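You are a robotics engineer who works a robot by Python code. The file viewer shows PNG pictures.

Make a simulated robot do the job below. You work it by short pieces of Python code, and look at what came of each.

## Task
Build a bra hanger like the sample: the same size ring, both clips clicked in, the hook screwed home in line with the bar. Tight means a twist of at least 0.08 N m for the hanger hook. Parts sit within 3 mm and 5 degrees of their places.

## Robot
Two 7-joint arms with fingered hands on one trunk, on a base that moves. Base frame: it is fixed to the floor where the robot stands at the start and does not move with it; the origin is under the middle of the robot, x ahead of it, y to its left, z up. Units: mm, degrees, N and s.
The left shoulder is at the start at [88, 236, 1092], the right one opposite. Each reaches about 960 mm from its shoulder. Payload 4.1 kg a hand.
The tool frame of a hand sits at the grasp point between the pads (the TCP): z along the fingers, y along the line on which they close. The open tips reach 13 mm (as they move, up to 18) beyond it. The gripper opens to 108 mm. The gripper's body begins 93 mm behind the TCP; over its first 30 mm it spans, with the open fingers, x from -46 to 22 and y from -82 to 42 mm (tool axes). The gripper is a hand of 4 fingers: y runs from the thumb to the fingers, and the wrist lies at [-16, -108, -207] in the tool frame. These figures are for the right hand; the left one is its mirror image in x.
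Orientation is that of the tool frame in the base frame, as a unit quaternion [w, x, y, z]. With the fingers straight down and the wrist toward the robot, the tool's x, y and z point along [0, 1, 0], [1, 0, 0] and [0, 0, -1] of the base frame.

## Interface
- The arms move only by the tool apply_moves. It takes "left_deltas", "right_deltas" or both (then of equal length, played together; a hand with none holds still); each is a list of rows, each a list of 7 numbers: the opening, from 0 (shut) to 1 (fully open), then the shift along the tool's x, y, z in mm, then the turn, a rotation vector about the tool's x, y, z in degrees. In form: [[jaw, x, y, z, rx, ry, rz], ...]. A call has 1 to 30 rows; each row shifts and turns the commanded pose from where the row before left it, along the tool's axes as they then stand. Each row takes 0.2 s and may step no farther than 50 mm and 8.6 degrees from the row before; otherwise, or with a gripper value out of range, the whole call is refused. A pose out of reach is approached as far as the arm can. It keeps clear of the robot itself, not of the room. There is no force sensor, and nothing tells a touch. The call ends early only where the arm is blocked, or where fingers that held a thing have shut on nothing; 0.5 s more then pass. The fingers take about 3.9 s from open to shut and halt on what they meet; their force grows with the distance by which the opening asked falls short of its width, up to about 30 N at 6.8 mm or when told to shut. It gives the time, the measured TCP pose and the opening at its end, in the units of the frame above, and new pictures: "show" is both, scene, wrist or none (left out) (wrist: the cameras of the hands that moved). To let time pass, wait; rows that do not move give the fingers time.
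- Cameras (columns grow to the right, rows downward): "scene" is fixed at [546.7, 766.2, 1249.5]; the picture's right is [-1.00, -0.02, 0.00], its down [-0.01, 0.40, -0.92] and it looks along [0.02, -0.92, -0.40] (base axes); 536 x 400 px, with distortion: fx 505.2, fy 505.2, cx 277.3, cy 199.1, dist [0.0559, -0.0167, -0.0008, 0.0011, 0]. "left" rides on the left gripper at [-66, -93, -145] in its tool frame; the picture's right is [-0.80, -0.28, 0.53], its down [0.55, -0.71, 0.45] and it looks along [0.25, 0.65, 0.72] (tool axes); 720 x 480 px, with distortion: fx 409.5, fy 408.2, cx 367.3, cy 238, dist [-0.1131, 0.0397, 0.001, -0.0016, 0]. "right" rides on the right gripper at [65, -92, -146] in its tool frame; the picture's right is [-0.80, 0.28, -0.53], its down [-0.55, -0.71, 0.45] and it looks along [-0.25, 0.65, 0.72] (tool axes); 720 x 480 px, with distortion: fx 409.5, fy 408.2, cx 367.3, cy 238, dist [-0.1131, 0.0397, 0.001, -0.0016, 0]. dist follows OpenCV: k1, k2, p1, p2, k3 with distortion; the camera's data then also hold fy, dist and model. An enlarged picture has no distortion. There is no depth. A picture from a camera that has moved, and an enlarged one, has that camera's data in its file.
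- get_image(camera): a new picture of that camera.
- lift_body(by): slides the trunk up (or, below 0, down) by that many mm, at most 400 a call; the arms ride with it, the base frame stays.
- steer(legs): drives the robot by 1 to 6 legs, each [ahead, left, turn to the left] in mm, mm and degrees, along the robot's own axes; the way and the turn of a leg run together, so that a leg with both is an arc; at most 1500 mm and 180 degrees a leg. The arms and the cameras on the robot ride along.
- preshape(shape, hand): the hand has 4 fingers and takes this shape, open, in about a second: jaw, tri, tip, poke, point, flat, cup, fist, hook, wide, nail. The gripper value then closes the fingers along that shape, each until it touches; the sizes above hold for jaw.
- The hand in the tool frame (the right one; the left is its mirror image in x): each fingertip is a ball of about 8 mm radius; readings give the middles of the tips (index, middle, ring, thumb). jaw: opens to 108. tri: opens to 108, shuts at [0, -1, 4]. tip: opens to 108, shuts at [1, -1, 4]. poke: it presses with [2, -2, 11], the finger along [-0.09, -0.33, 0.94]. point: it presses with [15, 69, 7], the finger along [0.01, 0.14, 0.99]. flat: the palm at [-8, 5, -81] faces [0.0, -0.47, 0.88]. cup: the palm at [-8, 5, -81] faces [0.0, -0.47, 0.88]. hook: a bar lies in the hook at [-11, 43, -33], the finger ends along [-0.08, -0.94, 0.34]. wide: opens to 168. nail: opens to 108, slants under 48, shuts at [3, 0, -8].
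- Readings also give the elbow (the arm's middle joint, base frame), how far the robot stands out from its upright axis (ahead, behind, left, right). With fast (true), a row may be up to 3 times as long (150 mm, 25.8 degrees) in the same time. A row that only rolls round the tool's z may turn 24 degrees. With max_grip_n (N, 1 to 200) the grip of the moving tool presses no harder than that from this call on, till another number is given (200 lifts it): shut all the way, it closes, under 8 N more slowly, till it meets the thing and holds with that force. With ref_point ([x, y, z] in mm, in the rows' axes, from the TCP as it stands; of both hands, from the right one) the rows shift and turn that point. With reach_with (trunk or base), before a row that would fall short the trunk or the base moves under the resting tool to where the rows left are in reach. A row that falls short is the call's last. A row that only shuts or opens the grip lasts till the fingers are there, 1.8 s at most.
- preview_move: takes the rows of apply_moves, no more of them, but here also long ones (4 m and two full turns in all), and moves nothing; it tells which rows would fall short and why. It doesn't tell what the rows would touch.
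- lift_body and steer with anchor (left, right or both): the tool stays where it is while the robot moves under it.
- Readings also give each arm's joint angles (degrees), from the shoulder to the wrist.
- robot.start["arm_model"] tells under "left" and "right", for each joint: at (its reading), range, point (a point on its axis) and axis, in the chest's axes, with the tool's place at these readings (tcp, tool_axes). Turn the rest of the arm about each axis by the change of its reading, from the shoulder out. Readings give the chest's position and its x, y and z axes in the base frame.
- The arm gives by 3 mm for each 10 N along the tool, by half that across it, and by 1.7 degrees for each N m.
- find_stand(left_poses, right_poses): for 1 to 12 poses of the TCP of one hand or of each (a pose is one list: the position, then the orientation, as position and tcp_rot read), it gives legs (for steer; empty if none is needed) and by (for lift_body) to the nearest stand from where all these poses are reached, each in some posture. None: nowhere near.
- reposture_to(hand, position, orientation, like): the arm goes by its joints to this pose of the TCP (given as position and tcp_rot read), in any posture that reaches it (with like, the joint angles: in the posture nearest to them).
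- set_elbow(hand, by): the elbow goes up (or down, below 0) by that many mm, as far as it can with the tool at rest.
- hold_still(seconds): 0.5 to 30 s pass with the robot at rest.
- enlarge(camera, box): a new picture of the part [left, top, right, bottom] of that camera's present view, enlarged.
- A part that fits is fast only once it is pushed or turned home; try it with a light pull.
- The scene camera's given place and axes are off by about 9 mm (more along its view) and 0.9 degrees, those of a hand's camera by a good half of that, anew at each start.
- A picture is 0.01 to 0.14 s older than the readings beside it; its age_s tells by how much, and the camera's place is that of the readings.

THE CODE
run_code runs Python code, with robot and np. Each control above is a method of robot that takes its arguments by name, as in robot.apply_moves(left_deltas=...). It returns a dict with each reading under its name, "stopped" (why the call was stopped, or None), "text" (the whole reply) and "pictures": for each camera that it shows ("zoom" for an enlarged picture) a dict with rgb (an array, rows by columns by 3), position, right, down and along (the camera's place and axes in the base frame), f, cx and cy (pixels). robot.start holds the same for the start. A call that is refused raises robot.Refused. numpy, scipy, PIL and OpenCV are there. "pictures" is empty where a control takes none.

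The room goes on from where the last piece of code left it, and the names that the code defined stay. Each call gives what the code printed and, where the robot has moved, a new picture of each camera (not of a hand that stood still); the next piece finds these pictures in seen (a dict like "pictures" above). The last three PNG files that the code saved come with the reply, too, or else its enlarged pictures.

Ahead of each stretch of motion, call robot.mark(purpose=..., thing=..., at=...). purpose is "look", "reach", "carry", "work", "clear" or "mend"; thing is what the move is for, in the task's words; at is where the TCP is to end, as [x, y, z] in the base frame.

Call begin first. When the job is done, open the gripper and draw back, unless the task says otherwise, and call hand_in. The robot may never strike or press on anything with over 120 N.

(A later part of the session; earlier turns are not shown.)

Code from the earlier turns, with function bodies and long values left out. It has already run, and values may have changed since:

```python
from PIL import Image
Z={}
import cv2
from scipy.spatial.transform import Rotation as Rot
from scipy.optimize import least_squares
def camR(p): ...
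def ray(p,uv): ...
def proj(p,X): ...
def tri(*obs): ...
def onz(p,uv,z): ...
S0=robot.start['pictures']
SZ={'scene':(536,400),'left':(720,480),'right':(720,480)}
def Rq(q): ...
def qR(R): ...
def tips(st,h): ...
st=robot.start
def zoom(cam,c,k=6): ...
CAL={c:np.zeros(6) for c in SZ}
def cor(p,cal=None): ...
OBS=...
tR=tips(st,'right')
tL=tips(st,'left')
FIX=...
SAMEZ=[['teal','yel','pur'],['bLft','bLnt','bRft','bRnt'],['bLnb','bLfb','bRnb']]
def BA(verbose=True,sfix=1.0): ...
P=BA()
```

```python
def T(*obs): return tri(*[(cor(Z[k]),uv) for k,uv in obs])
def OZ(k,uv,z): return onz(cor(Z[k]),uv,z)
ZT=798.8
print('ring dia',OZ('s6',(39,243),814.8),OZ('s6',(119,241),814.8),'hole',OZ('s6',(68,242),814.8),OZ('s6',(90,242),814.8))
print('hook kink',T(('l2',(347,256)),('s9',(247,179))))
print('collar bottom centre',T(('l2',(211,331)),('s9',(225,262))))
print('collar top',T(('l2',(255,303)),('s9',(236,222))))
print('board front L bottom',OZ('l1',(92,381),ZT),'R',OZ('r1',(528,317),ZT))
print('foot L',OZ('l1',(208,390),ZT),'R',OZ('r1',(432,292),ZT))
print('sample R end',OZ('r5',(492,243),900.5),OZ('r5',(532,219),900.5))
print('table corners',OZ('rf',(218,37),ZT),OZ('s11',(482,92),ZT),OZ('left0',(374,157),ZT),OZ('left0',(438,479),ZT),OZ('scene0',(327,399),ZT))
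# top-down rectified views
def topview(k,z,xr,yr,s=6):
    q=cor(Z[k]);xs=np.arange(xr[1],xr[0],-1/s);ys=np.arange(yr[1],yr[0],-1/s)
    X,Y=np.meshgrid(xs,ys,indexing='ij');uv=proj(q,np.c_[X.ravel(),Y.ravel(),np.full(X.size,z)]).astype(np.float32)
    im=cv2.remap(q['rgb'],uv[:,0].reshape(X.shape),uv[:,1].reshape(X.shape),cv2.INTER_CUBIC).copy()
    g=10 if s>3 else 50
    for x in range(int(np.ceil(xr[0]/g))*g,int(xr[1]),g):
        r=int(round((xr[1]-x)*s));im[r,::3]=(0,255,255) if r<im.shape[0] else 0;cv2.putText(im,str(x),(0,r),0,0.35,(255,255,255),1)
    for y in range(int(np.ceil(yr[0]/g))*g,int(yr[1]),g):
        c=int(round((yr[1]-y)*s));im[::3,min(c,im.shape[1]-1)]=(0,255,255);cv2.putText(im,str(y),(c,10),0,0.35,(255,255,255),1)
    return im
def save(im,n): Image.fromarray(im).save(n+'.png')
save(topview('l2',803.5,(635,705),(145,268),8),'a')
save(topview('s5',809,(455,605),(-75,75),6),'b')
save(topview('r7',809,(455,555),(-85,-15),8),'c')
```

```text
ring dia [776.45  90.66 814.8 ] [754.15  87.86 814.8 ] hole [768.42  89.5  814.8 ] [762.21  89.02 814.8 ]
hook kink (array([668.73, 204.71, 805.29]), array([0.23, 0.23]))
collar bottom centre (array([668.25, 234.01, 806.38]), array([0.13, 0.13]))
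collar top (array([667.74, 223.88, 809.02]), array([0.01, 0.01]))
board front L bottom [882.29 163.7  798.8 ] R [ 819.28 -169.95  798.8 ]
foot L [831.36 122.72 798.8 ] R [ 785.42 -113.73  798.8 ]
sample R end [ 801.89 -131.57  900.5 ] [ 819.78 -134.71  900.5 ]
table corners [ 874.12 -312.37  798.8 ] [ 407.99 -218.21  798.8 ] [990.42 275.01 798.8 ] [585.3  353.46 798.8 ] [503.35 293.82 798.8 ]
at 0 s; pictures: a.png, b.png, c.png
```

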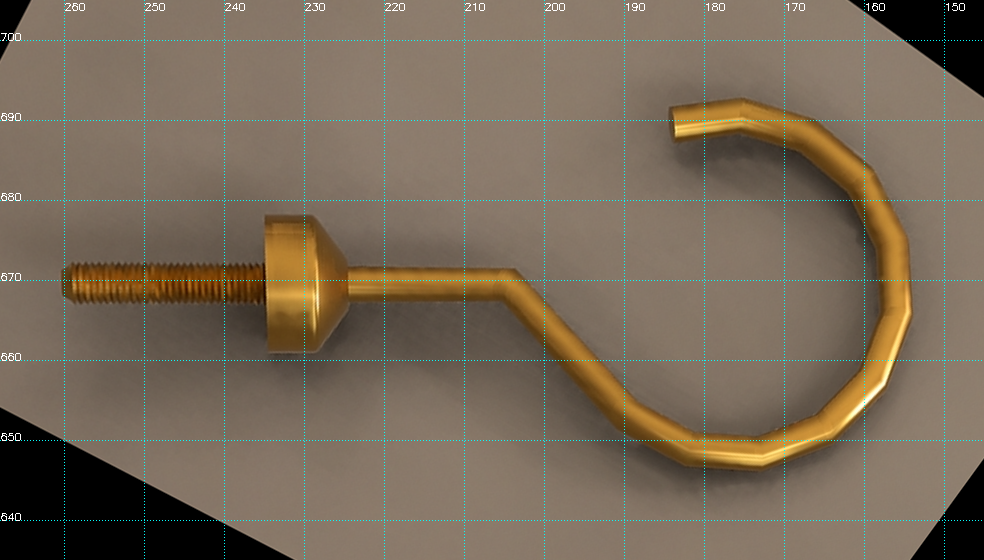

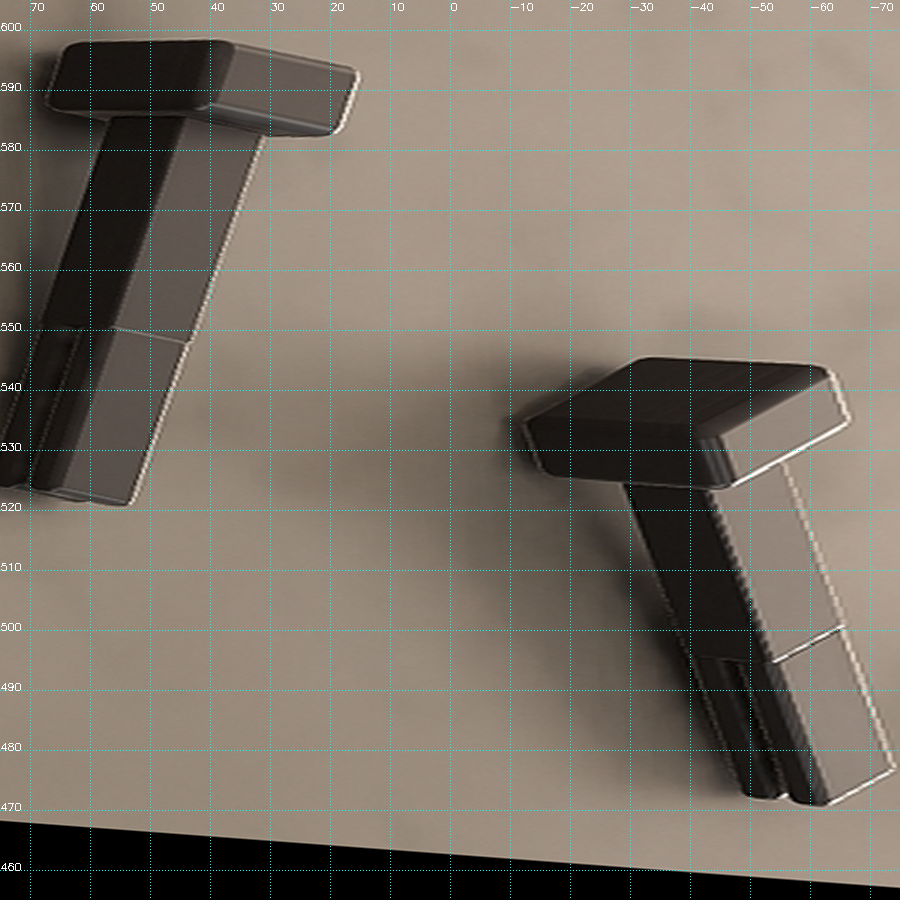

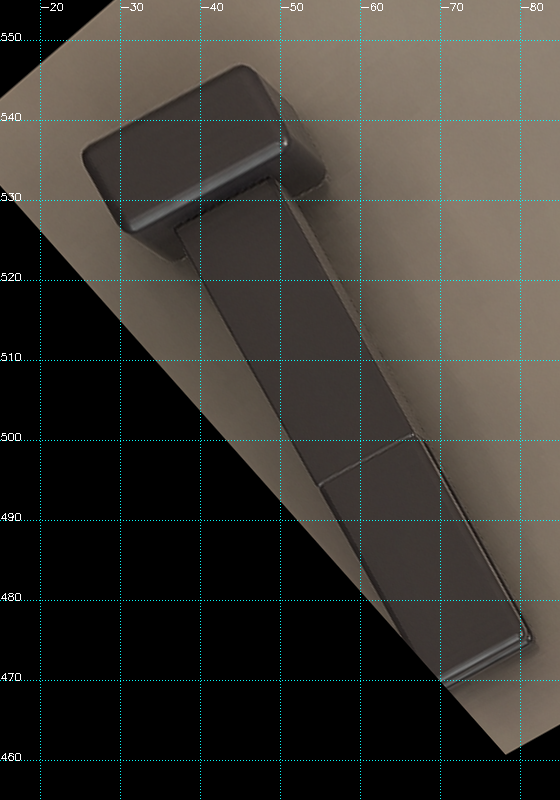

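```python
from scipy.interpolate import PchipInterpolator
from scipy.spatial.transform import Slerp
R0=np.array([[0,1,0],[1,0,0],[0,0,-1.]]).T
def Ra(ax,d):
    ax={'x':[1,0,0],'y':[0,1,0],'z':[0,0,1]}.get(ax,ax) if isinstance(ax,str) else ax
    ax=np.array(ax,float);return Rot.from_rotvec(np.radians(d)*ax/np.linalg.norm(ax)).as_matrix()
def RY(psi): return Ra('z',psi)@R0
def rv(R): return np.degrees(Rot.from_matrix(R).as_rotvec())
A=lambda *a:np.array(a,float)
st=robot.start
def meas(h): return np.array(st[h+'_position'],float),Rq(st[h+'_tcp_rot'])
CMD={h:[*meas(h),1.0] for h in('left','right')}
def dense(start,wps,v,w):
    pts=[start]+[list(x) for x in wps]
    d=[max(np.linalg.norm(np.array(b[0])-a[0])/(b[3] if len(b)>3 else v),np.linalg.norm(rv(a[1].T@b[1]))/w,abs(a[2]-b[2])/0.06,1e-3) for a,b in zip(pts,pts[1:])]
    s=np.r_[0,np.cumsum(d)]
    qs=[Rot.from_matrix(p[1]).as_quat() for p in pts]
    for i in range(1,len(qs)):
        if qs[i]@qs[i-1]<0: qs[i]=-qs[i]
    f=PchipInterpolator(s,np.array([np.r_[p[0],p[2]] for p in pts]))
    sl=Slerp(s,Rot.from_quat(qs))
    return s[-1],lambda u:(f(u*s[-1])[:3],sl(min(u*s[-1],s[-1])).as_matrix(),float(f(u*s[-1])[3]))
def ease(n):
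    w=np.ones(n)
    if n>=4: w[0]=w[-1]=0.5
    return np.cumsum(w)/w.sum()
def mkrows(start,fn,n):
    p,R=start[0],start[1];rows=[]
    for u in ease(n):
        p2,R2,j=fn(u);rows.append([float(np.clip(j,0,1))]+[float(x) for x in np.r_[R.T@(p2-p),rv(R.T@R2)]]);p,R=p2,R2
    return rows
def report(hs=('left','right')):
    for h in hs:
        p,R=meas(h);print(h,'at',p,'err',p-CMD[h][0],'rot err',rv(R@CMD[h][1].T),'w',st[h+'_width'],'tips',st[h+'_fingertips'],'q',st[h+'_joint angles'])
    print('t',st['time_s'],'stopped',st['stopped'])
def go(left=None,right=None,v=30,w=7.5,n=None,**kw):
    global st
    pl={h:dense(CMD[h],x,v,w) for h,x in(('left',left),('right',right)) if x}
    m=max(x[0] for x in pl.values());N=int(np.ceil(m-1e-6));N=max(N+1 if N>=3 else N,n or 1)
    rows={h:mkrows(CMD[h],pl[h][1],N) for h in pl}
    for i in range(0,N,30):
        st=robot.apply_moves(**{h+'_deltas':rows[h][i:i+30] for h in rows},**kw)
        if st['stopped']:
            print('STOPPED',st['text'])
            for h in pl: CMD[h]=[*meas(h),rows[h][min(i+29,N-1)][0]]
            return False
    for h in pl: CMD[h]=list(pl[h][1](1.0))
    report(list(pl));return True
def prev(left=None,right=None):
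    rows={}
    for h,x in(('left',left),('right',right)):
        if not x: continue
        p,R=CMD[h][:2];r=[]
        for wp in x:
            r.append([float(wp[2])]+[float(a) for a in np.r_[R.T@(np.array(wp[0])-p),rv(R.T@wp[1])]]);p,R=np.array(wp[0],float),wp[1]
        rows[h+'_deltas']=r
    o=robot.preview_move(**rows);print(o['text']);return o
UP=lambda psi:Ra('z',psi)@Ra('y',-90)@R0
o=prev(right=[(A(535,-40,860),RY(117.7),.4),(A(535,-40,815),RY(117.7),.4),(A(720,-220,830),RY(80),.4),(A(652,-208,815),RY(80),.4),(A(641,-148,860),RY(-10),.4),(A(641,-148,815),RY(-10),.4),(A(620,-50,1000),UP(10),.4)])
print(o.keys())
HK=lambda psi:Ra('z',psi)@Ra('x',-48.5)@R0
o=prev(left=[(A(760,-60,815),RY(-10),.4),(A(655,-70,815),RY(-10),.4),(A(590,40,815),RY(-109),.4),(A(760,-7,815),RY(-100),.4),(A(690,5,815),RY(-100),.4),(A(765,89,815),RY(-40),.4),(A(612,0,1025),RY(-20),.4),(A(668,215,810),Ra('x',45)@R0,.4),(A(612,0,1060),HK(60),.4),(A(612,0,1060),HK(-90),.4)])
```

```text
right hand would fall short: row 1, 2, 3, 4, 5, 7 (row 1: joint 7 at its end (1 is at the shoulder); short by 151.0 mm and 66.0 degrees; another posture of the arm reaches the last pose; with reach_with the robot looks for a place from which the rows are in reach)
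right fingertips at the last pose, as now bent (base frame): [[620.0, -39.0, 1062.0], [623.0, -58.0, 1063.0], [623.0, -76.0, 1063.0], [621.0, -56.0, 940.0]]
dict_keys(['stopped', 'text', 'right hand would fall short', 'right fingertips at the last pose, as now bent (base frame)', 'pictures'])
left hand would fall short: row 9 (row 9: joint 6, 7 at its end (1 is at the shoulder); short by 13.0 mm and 4.0 degrees; another posture of the arm reaches the last pose; with reach_with the robot looks for a place from which the rows are in reach)
left fingertips at the last pose, as now bent (base frame): [[601.0, -61.0, 1066.0], [614.0, -62.0, 1051.0], [629.0, -62.0, 1041.0], [614.0, 61.0, 1055.0]]
at 0 s; pictures: scene
```

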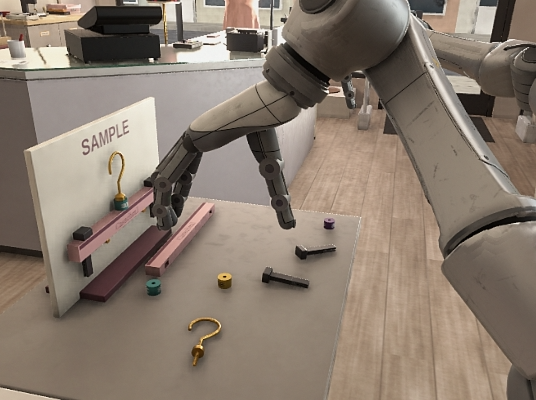

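```python
AM=robot.start['arm_model']
def fk(h,q,s=None):
    s=s or st;m=AM[h];R=np.eye(3);t=np.zeros(3);pts=[]
    for i in range(7):
        a=np.array(m['axis'][i]);p=np.array(m['point'][i]);pts.append(R@p+t)
        Ri=Rot.from_rotvec(a/np.linalg.norm(a)*np.radians(q[i]-m['at'][i])).as_matrix()
        t=t+R@(p-Ri@p);R=R@Ri
    C=np.array(s['chest axes']).T;c=np.array(s['chest position'])
    return c+C@(R@np.array(m['tcp'])+t),C@R@np.array(m['tool_axes']).T,c+np.array(pts)@C.T
def ik(h,p,R,q0,s=None,lim=True):
    rg=np.array(AM[h]['range']);q0=np.array(q0,float)
    def r(q):
        a,B,_=fk(h,q,s);return np.r_[a-p,5*rv(B@R.T),0.03*(q-q0)*np.array([2,2,2,1,1,1,1])]
    o=least_squares(r,np.clip(q0,rg[:,0]+.1,rg[:,1]-.1) if lim else q0,bounds=(rg[:,0],rg[:,1]) if lim else (-np.inf,np.inf),max_nfev=30)
    return o.x,np.linalg.norm(o.fun[:6])
def sim(h,wps,q=None,s=None,lim=True):
    q=np.array(q if q is not None else st[h+'_joint angles']);p,R,_=fk(h,q,s)
    for wp in wps:
        d=rv(wp[1]@R.T);n=int(max(np.linalg.norm(d)/25,np.linalg.norm(wp[0]-p)/100))+1;w=0
        for i in range(1,n+1):
            q,e=ik(h,p+(wp[0]-p)*i/n,Rot.from_rotvec(np.radians(d*i/n)).as_matrix()@R,q,s,lim);w=max(w,e)
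        p,R=wp[0],wp[1];pts=fk(h,q,s)[2];print(p,np.round(q),'err %.1f'%w,'elbow',np.round(pts[3]),'wrist',np.round(pts[5]))
    return q
print(fk('right',st['right_joint angles'])[:2])
seqR=[(A(535,-40,860),RY(117.7),.4),(A(535,-40,815),RY(117.7),.4),(A(720,-220,830),RY(80),.4),(A(652,-208,815),RY(80),.4),(A(641,-148,860),RY(-10),.4),(A(641,-148,815),RY(-10),.4),(A(620,-50,1000),UP(10),.4)]
sim('right',seqR,lim=False);print()
qf=[65.2,75.7,-28.7,123.7,76.9,-96.6,57.8]
sim('right',seqR,qf);print()
sim('left',[(A(760,-60,815),RY(-10),.4),(A(655,-70,815),RY(-10),.4),(A(590,40,815),RY(-109),.4),(A(760,-7,815),RY(-100),.4),(A(690,5,815),RY(-100),.4),(A(765,89,815),RY(-40),.4),(A(612,0,1025),RY(-20),.4),(A(668,215,810),Ra('x',45)@R0,.4),(A(612,0,1060),HK(45),.4),(A(612,0,1060),HK(-90),.4),(A(612,0,1110),RY(0)),(A(612,0,1110),RY(45)),(A(612,0,1110),RY(-45)),(A(612,0,1110),RY(-135)),(A(612,0,1110),RY(-180))])
```

```text
(array([ 500.36, -246.48, 1032.29]), array([[-0.,  1.,  0.],
       [ 1.,  0.,  0.],
       [ 0.,  0., -1.]]))
[535. -40. 860.] [  61.   37.  -47.   86.  -78.   87. -244.] err 0.0 elbow [ 419. -390.  971.] wrist [ 600. -128. 1067.]
[535. -40. 815.] [  57.   37.  -49.   84.  -80.   84. -247.] err 0.0 elbow [ 410. -391.  949.] wrist [ 600. -128. 1022.]
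[ 720. -220.  830.] [  61.   45.  -44.   53.  -78.   78. -249.] err 0.0 elbow [ 405. -433.  995.] wrist [ 717. -329. 1037.]
[ 652. -208.  815.] [  53.   52.  -44.   73.  -79.   73. -239.] err 0.0 elbow [ 363. -480.  977.] wrist [ 649. -317. 1022.]
[ 641. -148.  860.] [  60.   46.  -42.  105. -137.   96. -116.] err 0.0 elbow [ 398. -443.  995.] wrist [ 532. -145. 1067.]
[ 641. -148.  815.] [  56.   46.  -44.  104. -141.   92. -115.] err 0.0 elbow [ 389. -443.  972.] wrist [ 532. -145. 1022.]
[ 620.  -50. 1000.] [  44.   41.  -61.  132. -245.   74.  -93.] err 0.0 elbow [ 346. -437.  888.] wrist [ 419. -102.  892.]

[535. -40. 860.] [ 61.  41. -46. 109. 103. -83. -42.] err 0.0 elbow [ 416. -407.  985.] wrist [ 600. -128. 1067.]
[535. -40. 815.] [ 58.  40. -48. 108. 100. -81. -45.] err 0.0 elbow [ 407. -407.  962.] wrist [ 600. -128. 1022.]
[ 720. -220.  830.] [ 60.  48. -43.  79.  98. -76. -45.] err 0.0 elbow [ 396. -448. 1003.] wrist [ 717. -329. 1037.]
[ 652. -208.  815.] [ 53.  54. -43.  98.  96. -70. -35.] err 0.0 elbow [ 355. -493.  988.] wrist [ 649. -317. 1022.]
[ 641. -148.  860.] [  53.   41.  -49.  119.   34. -103.   77.] err 0.0 elbow [ 385. -425.  936.] wrist [ 532. -145. 1067.]
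[ 641. -148.  815.] [ 49.  40. -51. 117.  29. -98.  77.] err 0.0 elbow [ 372. -426.  914.] wrist [ 532. -145. 1022.]
[ 620.  -50. 1000.] [ 42.  39. -66. 110. -77. -70. 108.] err 0.0 elbow [ 342. -424.  870.] wrist [ 419. -102.  892.]

[760. -60. 815.] [ 66.  15. -56.  76.  32. -78.  56.] err 0.0 elbow [446. 234. 950.] wrist [ 656.  -25. 1022.]
[655. -70. 815.] [ 60.  17. -58.  99.  27. -92.  67.] err 0.0 elbow [427. 263. 913.] wrist [ 551.  -35. 1022.]
[590.  40. 815.] [ 58.  36. -45.  99.  96. -82. -44.] err 0.0 elbow [414. 387. 955.] wrist [ 641.  137. 1022.]
[760.  -7. 815.] [ 79.  14. -45.  37.  95. -82. -68.] err 0.1 elbow [ 469.  207. 1035.] wrist [ 795.   97. 1022.]
[690.   5. 815.] [ 67.  26. -46.  74.  92. -80. -48.] err 0.0 elbow [449. 309. 979.] wrist [ 725.  109. 1022.]
[765.  89. 815.] [ 58.  33. -45.  85.  56. -68.  12.] err 0.0 elbow [420. 364. 946.] wrist [ 693.  171. 1022.]
[ 612.    0. 1025.] [  72.   29.  -40.  116.   53. -107.   60.] err 0.0 elbow [ 458.  319. 1025.] wrist [ 516.   52. 1232.]
[668. 215. 810.] [  55.   34.  -65.  102.   11. -113.   46.] err 0.0 elbow [402. 376. 920.] wrist [560.  80. 968.]
[ 612.    0. 1060.] [  72.   33.  -54.  131.   28. -115.  145.] err 0.0 elbow [ 453.  340. 1026.] wrist [ 418.   41. 1185.]
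[ 612.    0. 1060.] [  86.   22.  -33.   49.  124. -112.  -10.] err 0.0 elbow [ 475.  248. 1105.] wrist [ 778.  108. 1185.]
[ 612.    0. 1110.] [  88.   32.  -45.  110.   62. -115.   81.] err 0.0 elbow [ 468.  303. 1132.] wrist [ 504.   16. 1317.]
[ 612.    0. 1110.] [ 111.   34.  -74.  100.   87. -115.  128.] err 0.0 elbow [ 436.  264. 1273.] wrist [ 524.  -65. 1317.]
[ 612.    0. 1110.] [102.  52. -68. 110.  91. -67.  40.] err 0.0 elbow [ 410.  395. 1243.] wrist [ 547.   88. 1317.]
[ 612.    0. 1110.] [ 102.   34.  -58.   65.  135. -102.  -67.] err 0.0 elbow [ 454.  283. 1222.] wrist [ 700.   65. 1317.]
[ 612.    0. 1110.] [ 124.   21. -107.   47.  164. -115. -129.] err 16.5 elbow [ 410.  162. 1312.] wrist [ 704.   -9. 1315.]
at 0 s; pictures: none, as the robot has not moved
```

```python
robot.mark(purpose='reach',thing='clip',at=[535,-42,816])
st=robot.preshape(shape='tip',hand='right');report(['right'])
q1,e=ik('right',A(535,-45,915),RY(117.7),[63,45,-42,109,103,-85,-40]);print(q1,e)
q0=np.array(st['right_joint angles'])
for u in np.linspace(0,1,11):
    p,R,pts=fk('right',q0+(q1-q0)*u);print(np.round(p),R[:,2],np.round(p+R@A(65,-92,-146)),np.round(pts[5]))
```

```text
right at [ 505.8 -247.2 1031.1] err [ 0.1 -0.2  0.3] rot err [0. 0. 0.] w 100.2 tips [[1.7, 60.8, 2.6], [-9.6, -4.0, -46.1], [-28.2, -7.5, -56.8], [-7.3, -60.9, 2.4]] q [65.2, 75.7, -28.7, 123.6, -103.1, 96.6, -122.3]
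t 0.9 stopped None
[ 65.44  41.83 -42.02 109.22 108.07 -86.41 -39.53] 0.0031596712223796964
[ 501. -247. 1032.] [ 0.  0. -1.] [ 409. -182. 1178.] [ 392. -263. 1239.]
[ 445. -130. 1062.] [-0.25  0.44 -0.86] [ 386. -157. 1235.] [ 394. -258. 1251.]
[ 393.  -53. 1151.] [-0.51  0.74 -0.44] [ 393. -162. 1300.] [ 406. -257. 1264.]
[ 387.  -27. 1270.] [-0.58  0.8   0.15] [ 438. -187. 1347.] [ 426. -258. 1274.]
[ 447.  -42. 1369.] [-0.34  0.66  0.67] [ 510. -215. 1354.] [ 456. -257. 1277.]
[ 558.  -71. 1402.] [0.15 0.45 0.88] [ 582. -231. 1313.] [ 491. -253. 1271.]
[ 673.  -87. 1350.] [0.67 0.28 0.69] [ 627. -227. 1239.] [ 527. -243. 1255.]
[ 742.  -79. 1231.] [0.96 0.21 0.18] [ 633. -208. 1158.] [ 559. -225. 1229.]
[ 734.  -55. 1088.] [ 0.89  0.21 -0.41] [ 603. -185. 1095.] [ 584. -200. 1195.]
[652. -37. 973.] [ 0.5   0.16 -0.85] [ 558. -167. 1064.] [ 598. -169. 1159.]
[535. -45. 915.] [ 0.  0. -1.] [ 520. -157. 1061.] [ 600. -133. 1122.]
at 1 s; pictures: scene, right
```

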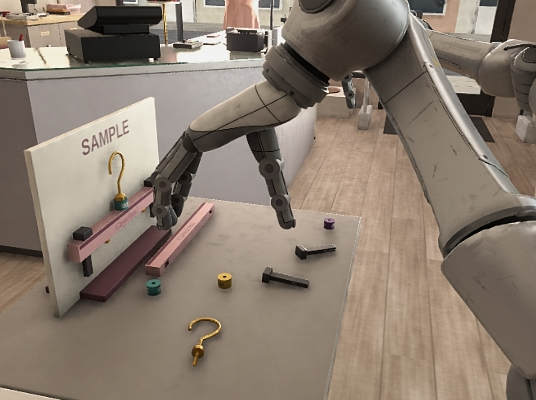

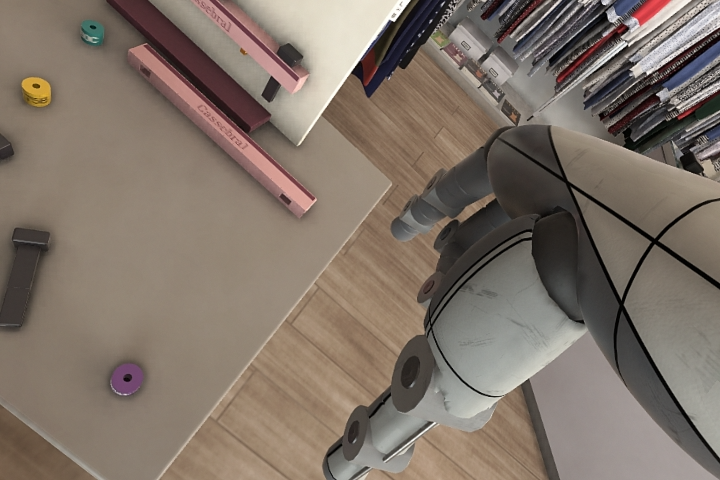

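```python
try:
    st=robot.reposture_to(hand='right',position=[535,-45,930],orientation=qR(RY(117.7)),like=[float(x) for x in q1])
    CMD['right']=[A(535,-45,930),RY(117.7),1.0];print(st['text']);report()
except robot.Refused as e: print('refused',e)
```

```text
time_s: 8.4
left_position: [618.7, 268.9, 1022.7]
left_tcp_rot: [-0.001, 0.707, 0.707, -0.001]
left_width: 107.6
left_shape: jaw
left_fingertips: [[-8.9, 61.7, 4.1], [10.3, 61.1, 4.0], [28.3, 62.1, -0.7], [7.1, -61.7, 2.6]]
left_joint angles: [56.3, 59.3, -25.5, 124.9, 60.7, -104.1, 58.8]
left_elbow: [345.6, 513.5, 1031.3]
right_position: [535.1, -44.5, 929.1]
right_tcp_rot: [0.0, -0.241, 0.971, -0.001]
right_width: 100.1
right_shape: tip
right_fingertips: [[0.0, 61.1, 2.9], [-9.3, -4.0, -51.0], [-27.2, -7.5, -60.3], [-7.3, -60.9, 2.4]]
right_joint angles: [66.4, 42.3, -40.8, 110.2, 109.2, -87.3, -38.2]
right_elbow: [425.0, -409.0, 1021.7]
trunk travel left (down, up): [-589.0, 351.0]
robot x, y, heading: [-5.8, 0.4, -0.3]
stands out: [701.0, 289.0, 594.0, 486.0]
chest position: [5.0, -0.0, 1082.4]
chest axes: [[1.0, 0.0, -0.0044], [0.0, 1.0, -0.0007], [0.0044, 0.0007, 1.0]]
left at [ 618.7  268.9 1022.7] err [-0.2  0.5  0.4] rot err [0. 0. 0.] w 107.6 tips [[-8.9, 61.7, 4.1], [10.3, 61.1, 4.0], [28.3, 62.1, -0.7], [7.1, -61.7, 2.6]] q [56.3, 59.3, -25.5, 124.9, 60.7, -104.1, 58.8]
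right at [535.1 -44.5 929.1] err [ 0.1  0.5 -0.9] rot err [-0.11 -0.03  0.18] w 100.1 tips [[0.0, 61.1, 2.9], [-9.3, -4.0, -51.0], [-27.2, -7.5, -60.3], [-7.3, -60.9, 2.4]] q [66.4, 42.3, -40.8, 110.2, 109.2, -87.3, -38.2]
t 8.4 stopped None
at 9 s; pictures: scene, right
```

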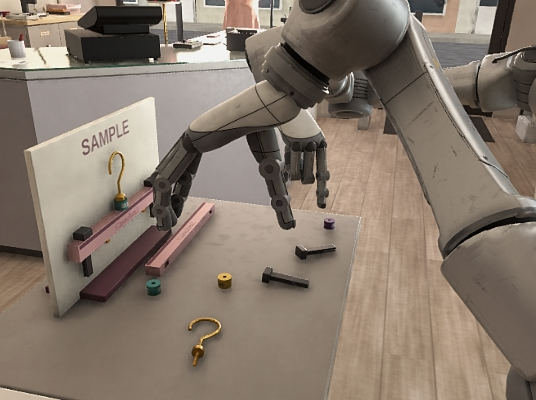

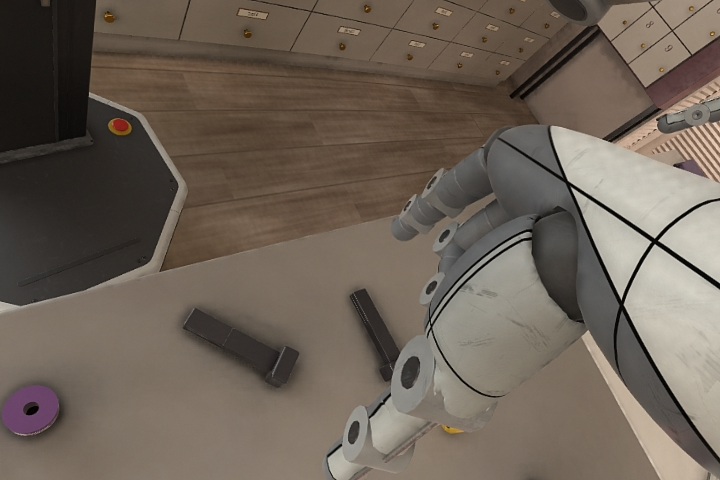

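```python
Z['ra']=zoom('right',(240,347),5)
Z['rb']=zoom('right',(40,410),6)
Z['sa']=zoom('scene',(310,185),6)
print(proj(cor(Z['ra']),[P['cB1'],P['cB2']]),proj(cor(Z['rb']),P['pur']),proj(cor(Z['sa']),tips(st,'right')))
```

```text
[[315.69 154.28]
 [260.05 242.2 ]] [150.98 259.02] [[335.89 309.4 ]
 [201.48  50.88]
 [139.6   22.96]
 [113.31 160.39]]
at 11 s; pictures: 039_zoom.png, 040_zoom.png, 041_zoom.png
```

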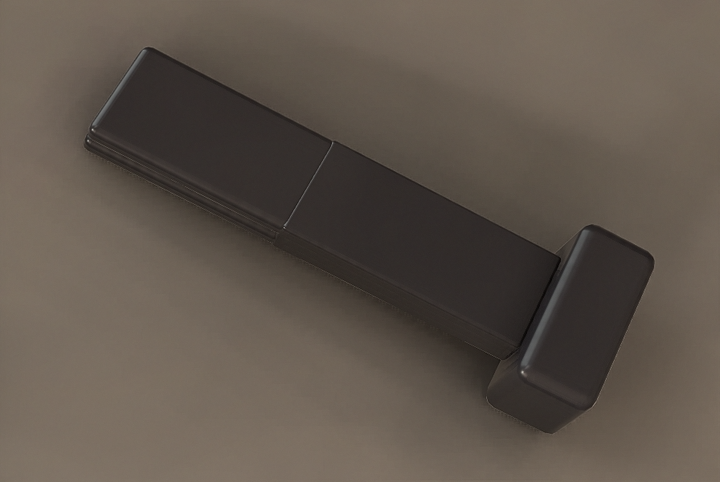

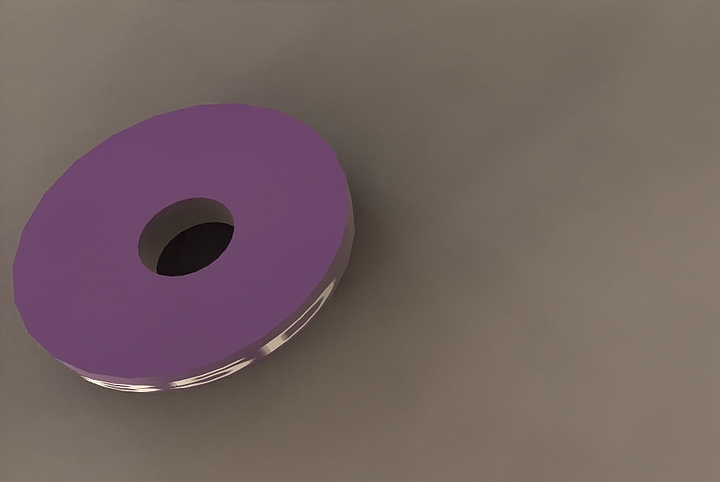

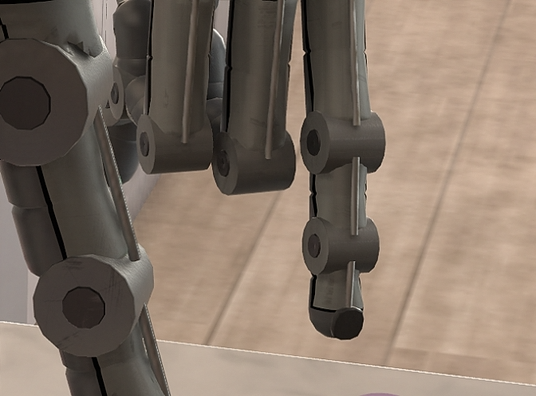

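```python
OBS['cB1'].append(('ra',(333,141)));OBS['cB2'].append(('ra',(284,230)));OBS['pur'].append(('rb',(186,237)))
OBS['cB3']=[('r7',(83,111)),('ra',(561,258)),('s11',(163,292))]
OBS['cB4']=[('r7',(168,120)),('ra',(519,347))]
FIX.append(('sa',(336,311),tips(st,'right')[0]))
def BA(verbose=True,sfix=1.0,shownames=None):
    names=list(OBS)
    key=lambda k:(Z[k]['cam'],)+tuple(np.round(Z[k]['position']/3))
    grp=sorted({key(k) for n in names for k,_ in OBS[n] if Z[k]['cam']!='scene'})
    NP=18+3*len(names)
    x0=np.r_[np.concatenate([CAL[c] for c in SZ]),np.concatenate([tri(*[(cor(Z[k]),uv) for k,uv in OBS[n]])[0] for n in names]),np.zeros(6*len(grp))]
    def res(x,show=False):
        cal={c:x[6*i:6*i+6] for i,c in enumerate(SZ)};P=dict(zip(names,x[18:NP].reshape(-1,3)));G=dict(zip(grp,x[NP:].reshape(-1,6)));r=[];cc={}
        def g(k):
            if k not in cc: cc[k]=cor(Z[k],{Z[k]['cam']:cal[Z[k]['cam']]+G.get(key(k),0)})
            return cc[k]
        for n in names:
            for k,uv in OBS[n]:
                q=g(k);e=(proj(q,P[n])-uv)/q['f']*((P[n]-q['position'])@q['along']);r+=list(e/0.3)
                if show and np.abs(e).max()>0.5:print(n,k,e)
        for k,uv,X in FIX:
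            q=cor(Z[k],cal);e=(proj(q,X)-uv)/q['f']*((X-q['position'])@q['along']);r+=list(e/sfix)
            if show:print('fix',k,e)
        for gI in SAMEZ:
            z=np.array([P[n][2] for n in gI]);r+=list((z-z.mean())/0.2)
        for c in SZ:
            s=1 if c=='scene' else .55
            r+=list(cal[c][:3]/(np.array([6,6,10])*s))+list(cal[c][3:]/(0.8*s))
        for v in G.values(): r+=list(v[:3]/0.3)+list(v[3:]/0.06)
        return np.array(r)
    o=least_squares(res,x0,max_nfev=8)
    if verbose: res(o.x,True)
    for i,c in enumerate(SZ):CAL[c]=o.x[6*i:6*i+6]
    cov=np.linalg.inv(o.jac.T@o.jac);sd=np.sqrt(np.diag(cov))
    P=dict(zip(names,o.x[18:NP].reshape(-1,3)))
    if verbose:
        print(CAL,sd[:18],o.cost);print(o.x[NP:].reshape(-1,6))
        for i,n in enumerate(names):
            if shownames is None or n in shownames:print(n,P[n],sd[18+3*i:21+3*i])
    return P
P=BA()
```

```text
cB1 s11 [0.68 0.06]
cB3 s11 [-0.91 -0.14]
fix rf [0.37 0.1 ]
fix rf [1.04 0.35]
fix rf [0.86 0.97]
fix lf [ 0.01 -0.92]
fix lf [-0.66 -0.09]
fix lf [-0.38 -0.13]
fix s11 [ 0.71 -0.1 ]
fix s7 [0.59 0.01]
fix st [-1.23  1.29]
fix sa [-0.09  0.23]
{'scene': array([-6.38, -5.99, 10.87,  0.2 , -0.5 , -1.72]), 'left': array([-6.3 , -3.4 , -2.32, -0.  ,  0.22,  0.02]), 'right': array([-3.27,  1.44, -1.93,  0.44, -0.  , -0.29])} [1.42 1.07 2.25 0.08 0.1  0.11 1.26 1.03 1.21 0.21 0.25 0.12 1.02 0.83 0.83 0.15 0.2  0.09] 34.40906911732353
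[[ 0.04  0.07  0.   -0.02  0.02 -0.  ]
 [-0.05 -0.17  0.    0.03  0.   -0.  ]
 [-0.18  0.05  0.02  0.   -0.04 -0.01]]
teal [763.61  90.44 816.72] [0.85 0.81 0.79]
yel [656.64  63.27 816.63] [0.58 0.66 0.76]
pur [ 477.58 -164.64  816.61] [0.4  0.45 0.75]
bLft [790.81  42.56 818.47] [0.92 0.83 0.88]
bLnt [765.49  47.02 818.55] [0.84 0.79 0.86]
bLnb [765.63  46.98 800.73] [0.87 0.81 0.9 ]
bLfb [790.6   42.75 800.81] [0.97 0.89 0.92]
bRft [ 742.8  -222.49  818.36] [0.96 0.89 0.91]
bRnt [ 717.22 -217.94  818.4 ] [0.87 0.83 0.9 ]
bRnb [ 717.03 -218.49  800.81] [0.89 0.86 0.93]
sLft [850.91 135.22 901.32] [1.13 0.8  0.84]
sLfb [851.76 135.13 875.27] [1.13 0.84 0.87]
sLbt [868.58 132.13 901.59] [1.19 0.83 0.86]
h1 [761.98  28.59 814.8 ] [0.84 0.79 0.86]
h2 [759.28  13.28 814.56] [0.83 0.79 0.86]
h3 [759.41  13.19 805.36] [0.85 0.8  0.88]
h4 [762.11  28.61 805.32] [0.86 0.8  0.88]
cB1 [493.88 -53.44 810.43] [0.39 0.43 0.72]
cB2 [500.27 -65.43 809.93] [0.38 0.43 0.73]
hktip [667.34 258.95 809.84] [0.71 0.82 0.89]
hkend [688.54 184.3  805.21] [0.72 0.74 0.9 ]
cB3 [524.02 -37.1  814.47] [0.4  0.45 0.71]
cB4 [531.12 -48.81 813.88] [0.51 0.7  1.61]
at 11 s; pictures: none, as the robot has not moved
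```

```python
ZT=800.6
def boxE(lo,hi):
    E=[]
    for ax in range(3):
        o=[i for i in range(3) if i!=ax]
        for a in(lo,hi):
            for b in(lo,hi):
                p=np.zeros(3);p[o[0]]=a[o[0]];p[o[1]]=b[o[1]];q=p.copy();p[ax]=lo[ax];q[ax]=hi[ax];E.append((p,q))
    return E
def circE(c,r,ax=0,n=24):
    o=[i for i in range(3) if i!=ax];ps=[]
    for t in np.linspace(0,2*np.pi,n+1):
        p=np.array(c,float);p[o[0]]+=r*np.cos(t);p[o[1]]+=r*np.sin(t);ps.append(p)
    return list(zip(ps,ps[1:]))
CLIP=boxE((-64,-7,-4),(-35,7,4))+boxE((-35,-7,-4),(0,7,4))+boxE((0,-12,-8),(12,12,8))
BAR=boxE((-26,-135,-9),(0,135,9))+boxE((-26,101,-4.5),(0,116,4.5))+boxE((-26,-116,-4.5),(0,-101,4.5))+circE((0,0,0),2.5)
def overlay(k,items,name=None,gain=1.0):
    q=cor(Z[k]);im=np.clip(255*(q['rgb']/255.)**(1/gain),0,255).astype(np.uint8).copy()
    for E,p,R in items:
        for a,b in E:
            u=proj(q,[p+R@a,p+R@b])
            if np.abs(u).max()<2e4: cv2.line(im,tuple(int(x) for x in np.round(u[0]*16)),tuple(int(x) for x in np.round(u[1]*16)),(0,255,0),1,cv2.LINE_AA,4)
    save(im,name or 'o_'+k)
RB=Ra('z',28.0)@Ra('y',-3.5);pB=(P['cB1']+P['cB2'])/2-RB@A(-35,0,4);print(pB)
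for k in('ra','r7','s11'):overlay(k,[(CLIP,pB,RB)],gain=1.5)
```

```text
[528.13 -42.92 808.32]
at 11 s; pictures: o_ra.png, o_r7.png, o_s11.png
```

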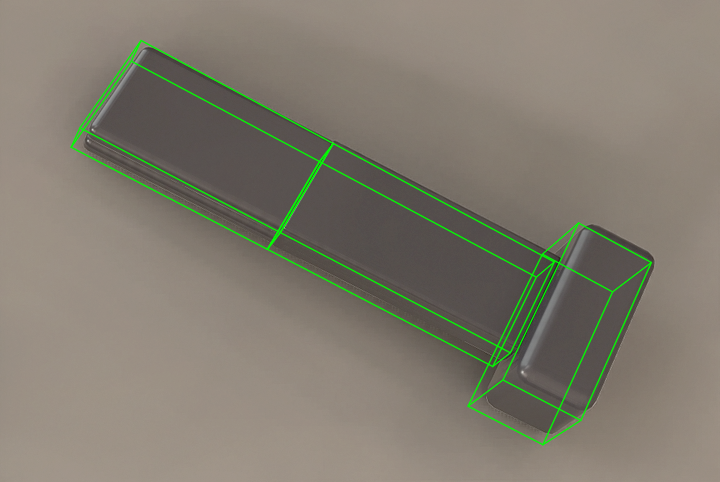

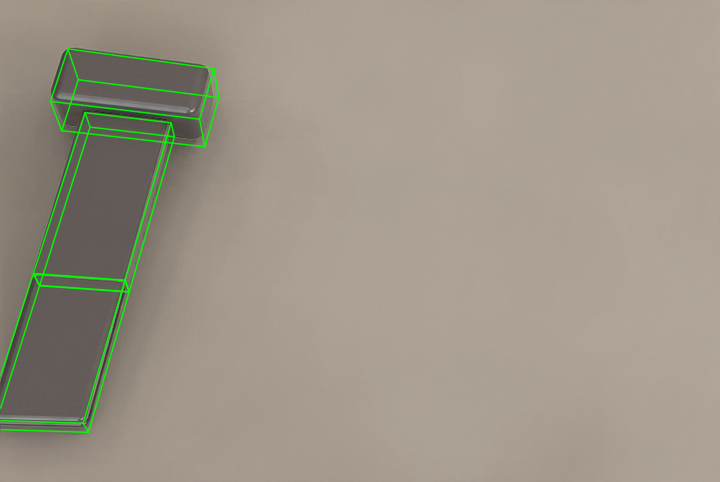

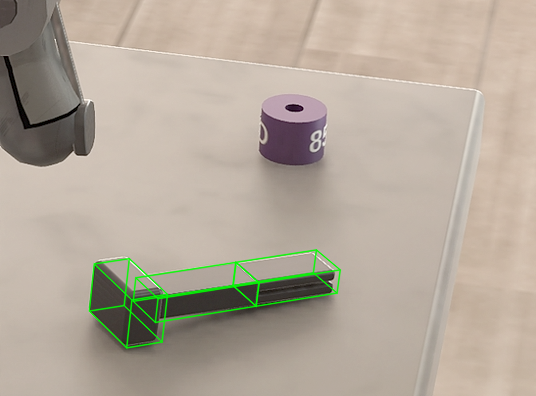

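```python
CLIP=boxE((-64,-6.8,-3.8),(-36,6.8,3.8))+boxE((-36,-6.9,-3.9),(0,6.9,3.9))+boxE((0,-11.5,-8),(12,11.5,8))
RB=Ra('z',28.6)@Ra('y',-3.7);pB=(P['cB1']+P['cB2'])/2-RB@A(-36,0,3.9);print(pB)
gB=pB+RB@A(7.5,0,0);print(gB)
robot.mark(purpose='reach',thing='clip',at=[float(gB[0]),float(gB[1]),816])
go(right=[(A(gB[0],gB[1],840),RY(118.6),0.36)])
Z['rc']=zoom('right',proj(cor(dict(robot.get_image(camera='right')['pictures']['right'],cam='right')),pB+RB@A(-25,0,0)),3.3)
Z['sb']=zoom('scene',(310,235),6)
for k in('rc','sb'):overlay(k,[(CLIP,pB,RB)],gain=1.5)
```

```text
[528.83 -42.12 808.61]
[535.41 -38.54 809.1 ]
right at [535.5 -37.1 840.6] err [0.09 1.44 0.6 ] rot err [-0.25  0.05 -0.36] w 34.4 tips [[1.1, 16.5, 1.5], [-9.9, -3.8, -52.6], [-27.2, -6.9, -60.5], [-1.1, -19.8, 1.1]] q [59.4, 39.6, -45.8, 109.5, 101.2, -83.4, -43.3]
t 14.2 stopped None
at 14 s; pictures: scene, right, o_rc.png, o_sb.png
```

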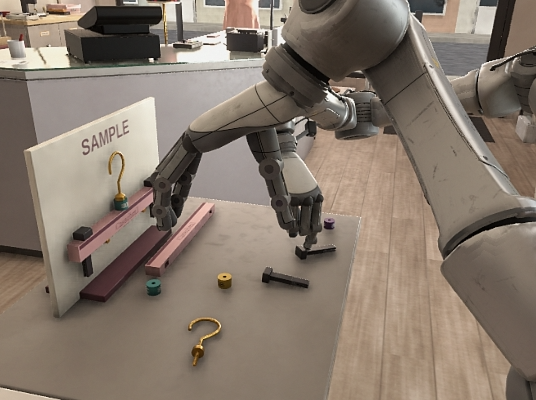

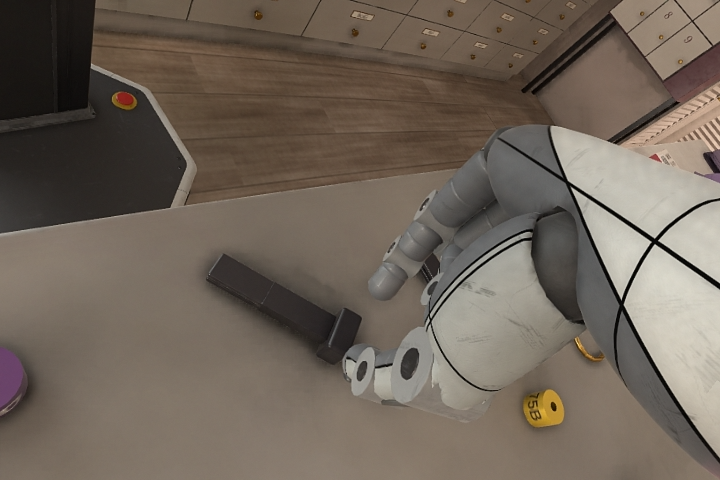

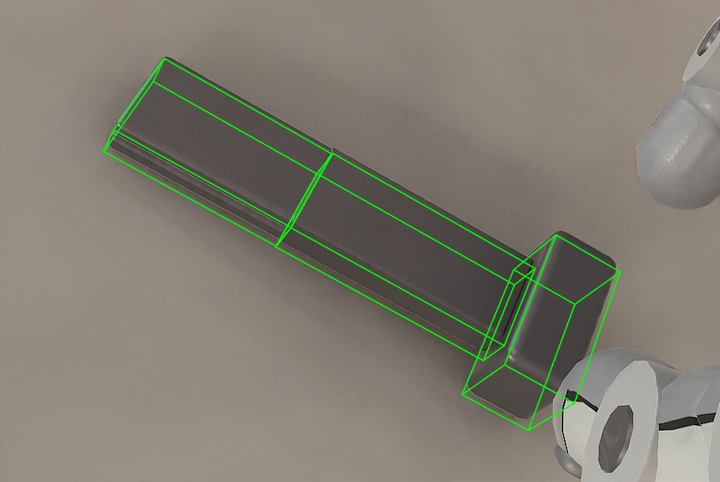

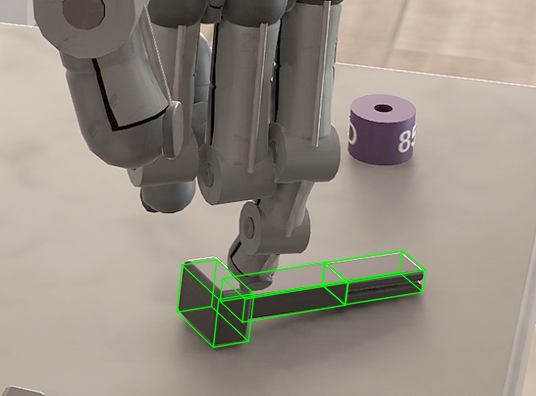

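```python
o=robot.get_image(camera='right');print(o['text'])
Z['rd']=zoom('right',(375,325),3.3)
def ballE(k,c,r):
    q=cor(Z[k]);d=c-q['position'];d/=np.linalg.norm(d);a=np.cross(d,[0.3,0.2,1]);a/=np.linalg.norm(a);b=np.cross(d,a)
    return (circE((0,0,0),r),c,np.array([d,a,b]).T)
tp=tips(st,'right');overlay('rd',[ballE('rd',tp[0],8),ballE('rd',tp[3],8)]);overlay('sb',[ballE('sb',tp[0],8),ballE('sb',tp[3],8)])
```

```text
taken
at 14 s; pictures: o_rd.png, o_sb.png
```

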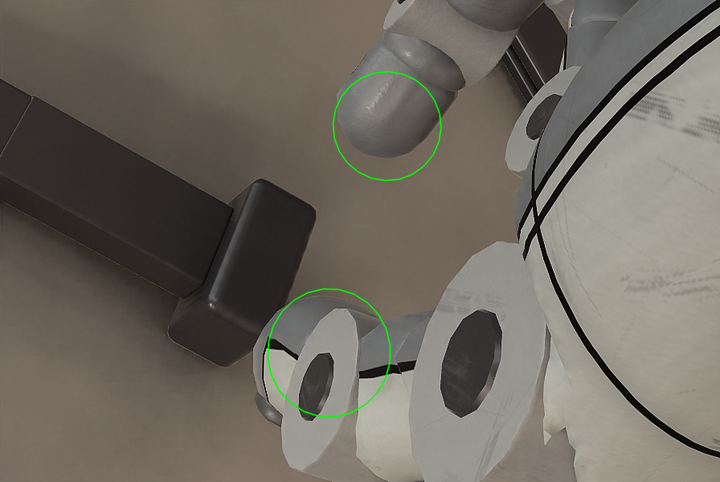

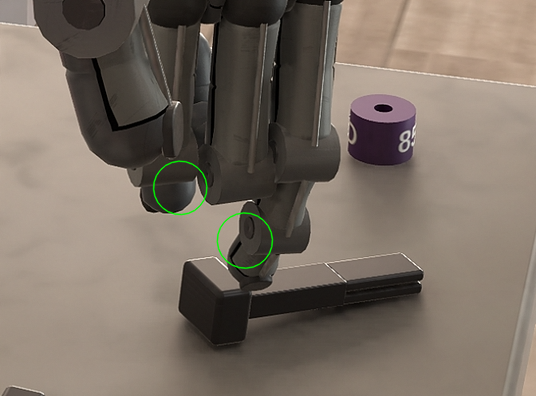

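```python
def tool(h,X): p,R=meas(h);return (np.array(X)-p)@R
a=T(('rd',(385,110)),('sb',(253,262)));b=T(('rd',(312,360)),('sb',(168,186)))
print(tool('right',a[0]),a[1],tool('right',b[0]),b[1])
o=robot.preview_move(right_deltas=[[0.36,0,0,0,0,0,0]]);print(o['text'],tp)
Z['re']=zoom('right',(395,265),6);Z['rg']=zoom('right',(375,370),6)
Z['sc']=zoom('scene',(310,232),12)
print(Z['re']['position'],Z['rd']['position'],Z['rc']['position'],seen['right']['position'])
```

```text
[ 0.55 22.23  5.71] [0.4 0.4] [ -1.49 -22.39   2.18] [1.97 1.97]
every row is in reach
right fingertips at the last pose, as now bent (base frame): [[526.0, -24.0, 838.0], [546.0, -37.0, 893.0], [563.0, -33.0, 901.0], [546.0, -56.0, 838.0]] [[526.72 -23.09 839.05]
 [546.07 -35.53 893.18]
 [562.79 -30.04 901.04]
 [545.84 -54.03 839.56]]
[ 520.8 -149.2  986.5] [ 520.8 -149.2  986.5] [ 520.8 -149.2  986.5] [ 520.8 -149.2  986.5]
at 14 s; pictures: scene, 050_zoom.png, 051_zoom.png, 052_zoom.png
```

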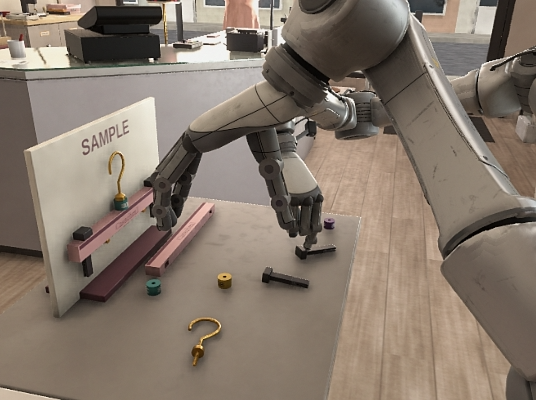

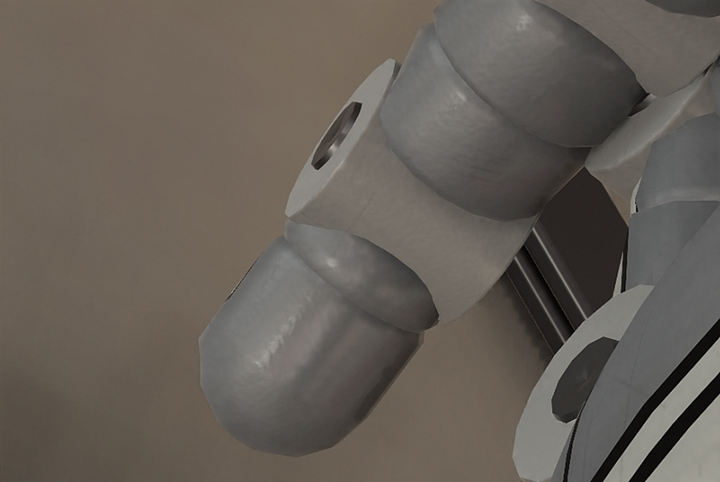

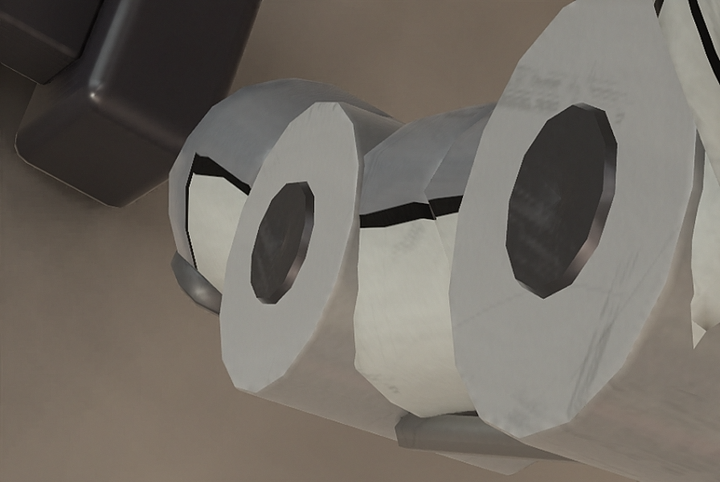

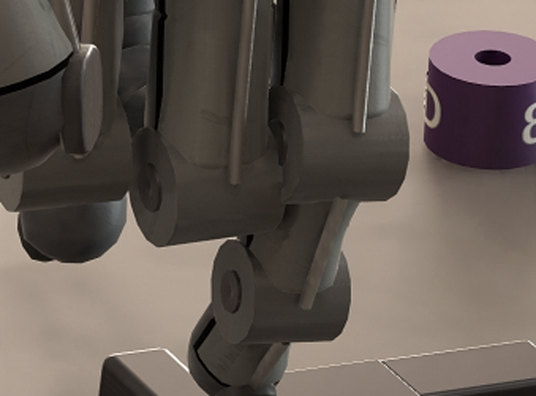

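```python
def fine(h,p,R,j,v=None):
    m,M=meas(h);o=[CMD[h][0]+np.array(p)-m,R@M.T@CMD[h][1],j]
    return o+[v] if v else o
def rel(h,d=(0,0,0),j=None,dR=np.eye(3),v=None):
    o=[CMD[h][0]+np.array(d,float),dR@CMD[h][1],CMD[h][2] if j is None else j]
    return o+[v] if v else o
def cur(cam): return dict(robot.get_image(camera=cam)['pictures'][cam],cam=cam)
def zat(name,X,k=6):
    cam={'s':'scene','l':'left','r':'right'}[name[0]]
    Z[name]=zoom(cam,proj(cor(cur(cam)),X),k);return Z[name]
R=RY(118.6)
go(right=[fine('right',A(gB[0],gB[1],815.3)+R@A(0.2,0.5,0),R,0.36)],v=10)
zat('rh',gB,4);zat('sd',gB,6)
tp=tips(st,'right')
for k in('rh','sd'):overlay(k,[ballE(k,tp[0],7.5),ballE(k,tp[3],7.5),(CLIP,pB,RB)],gain=1.4)
```

```text
right at [535.4 -38.9 814.2] err [ 0.5   0.73 -0.5 ] rot err [ 0.02  0.36 -0.14] w 38.4 tips [[0.3, 26.8, 4.6], [-8.3, -3.2, -50.7], [-26.9, -7.3, -59.9], [-1.6, -27.2, 3.6]] q [57.2, 39.1, -46.8, 108.7, 99.7, -82.4, -45.9]
t 15.4 stopped None
at 15 s; pictures: scene, right, o_rh.png, o_sd.png
```

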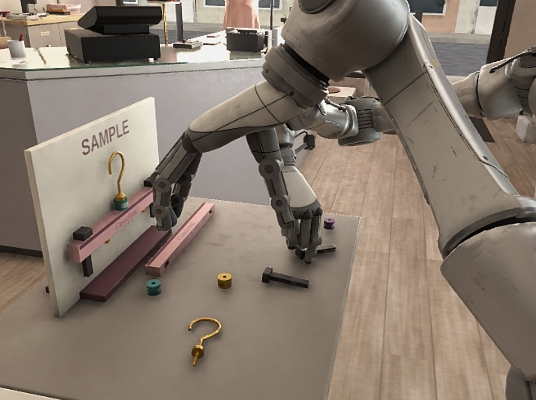

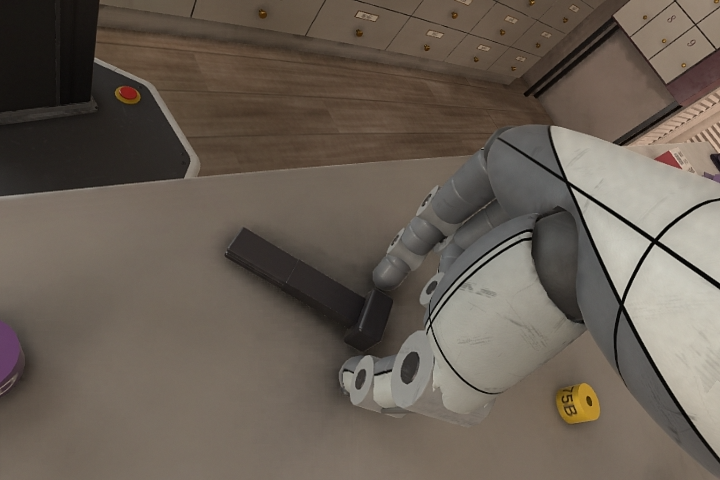

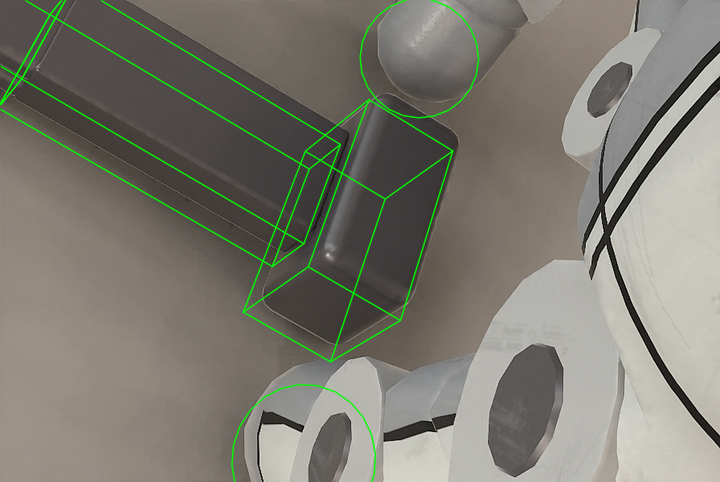

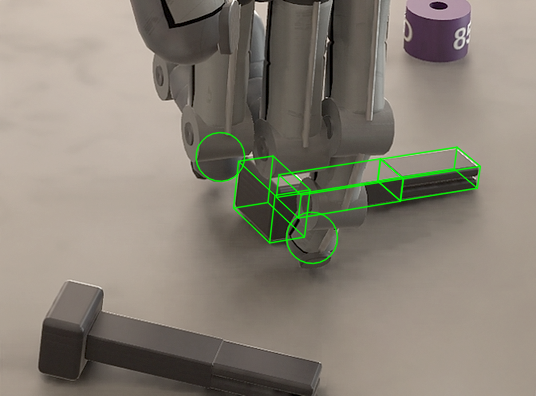

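```python
zat('ri',pB+RB@A(-25,0,0),3.3)
def grip(h,js,**kw):
    global st
    st=robot.apply_moves(**{h+'_deltas':[[float(j),0,0,0,0,0,0] for j in js]},**kw);CMD[h][2]=js[-1];report([h])
    if st['stopped']:print(st['text'])
FIX+= [('rh',(428,49),tp[0])]
grip('right',[0.24,0.0])
zat('rj',pB+RB@A(-25,0,0),3.3);zat('se',gB,6)
tp=tips(st,'right')
overlay('ri',[],gain=1.5)
for k in('rj','se'):overlay(k,[ballE(k,tp[0],7.5),ballE(k,tp[3],7.5),(CLIP,pB,RB)],gain=1.4)
```

```text
right at [535.4 -39.  814.4] err [ 0.5   0.63 -0.3 ] rot err [-0.03  0.11 -0.11] w 22.9 tips [[1.4, 15.4, 3.0], [-9.0, -3.0, -57.6], [-26.6, -7.0, -66.2], [0.1, -16.9, 1.7]] q [57.2, 39.1, -46.8, 108.7, 99.7, -82.4, -45.8]
t 16.9 stopped None
at 17 s; pictures: scene, right, o_ri.png, o_rj.png, o_se.png
```

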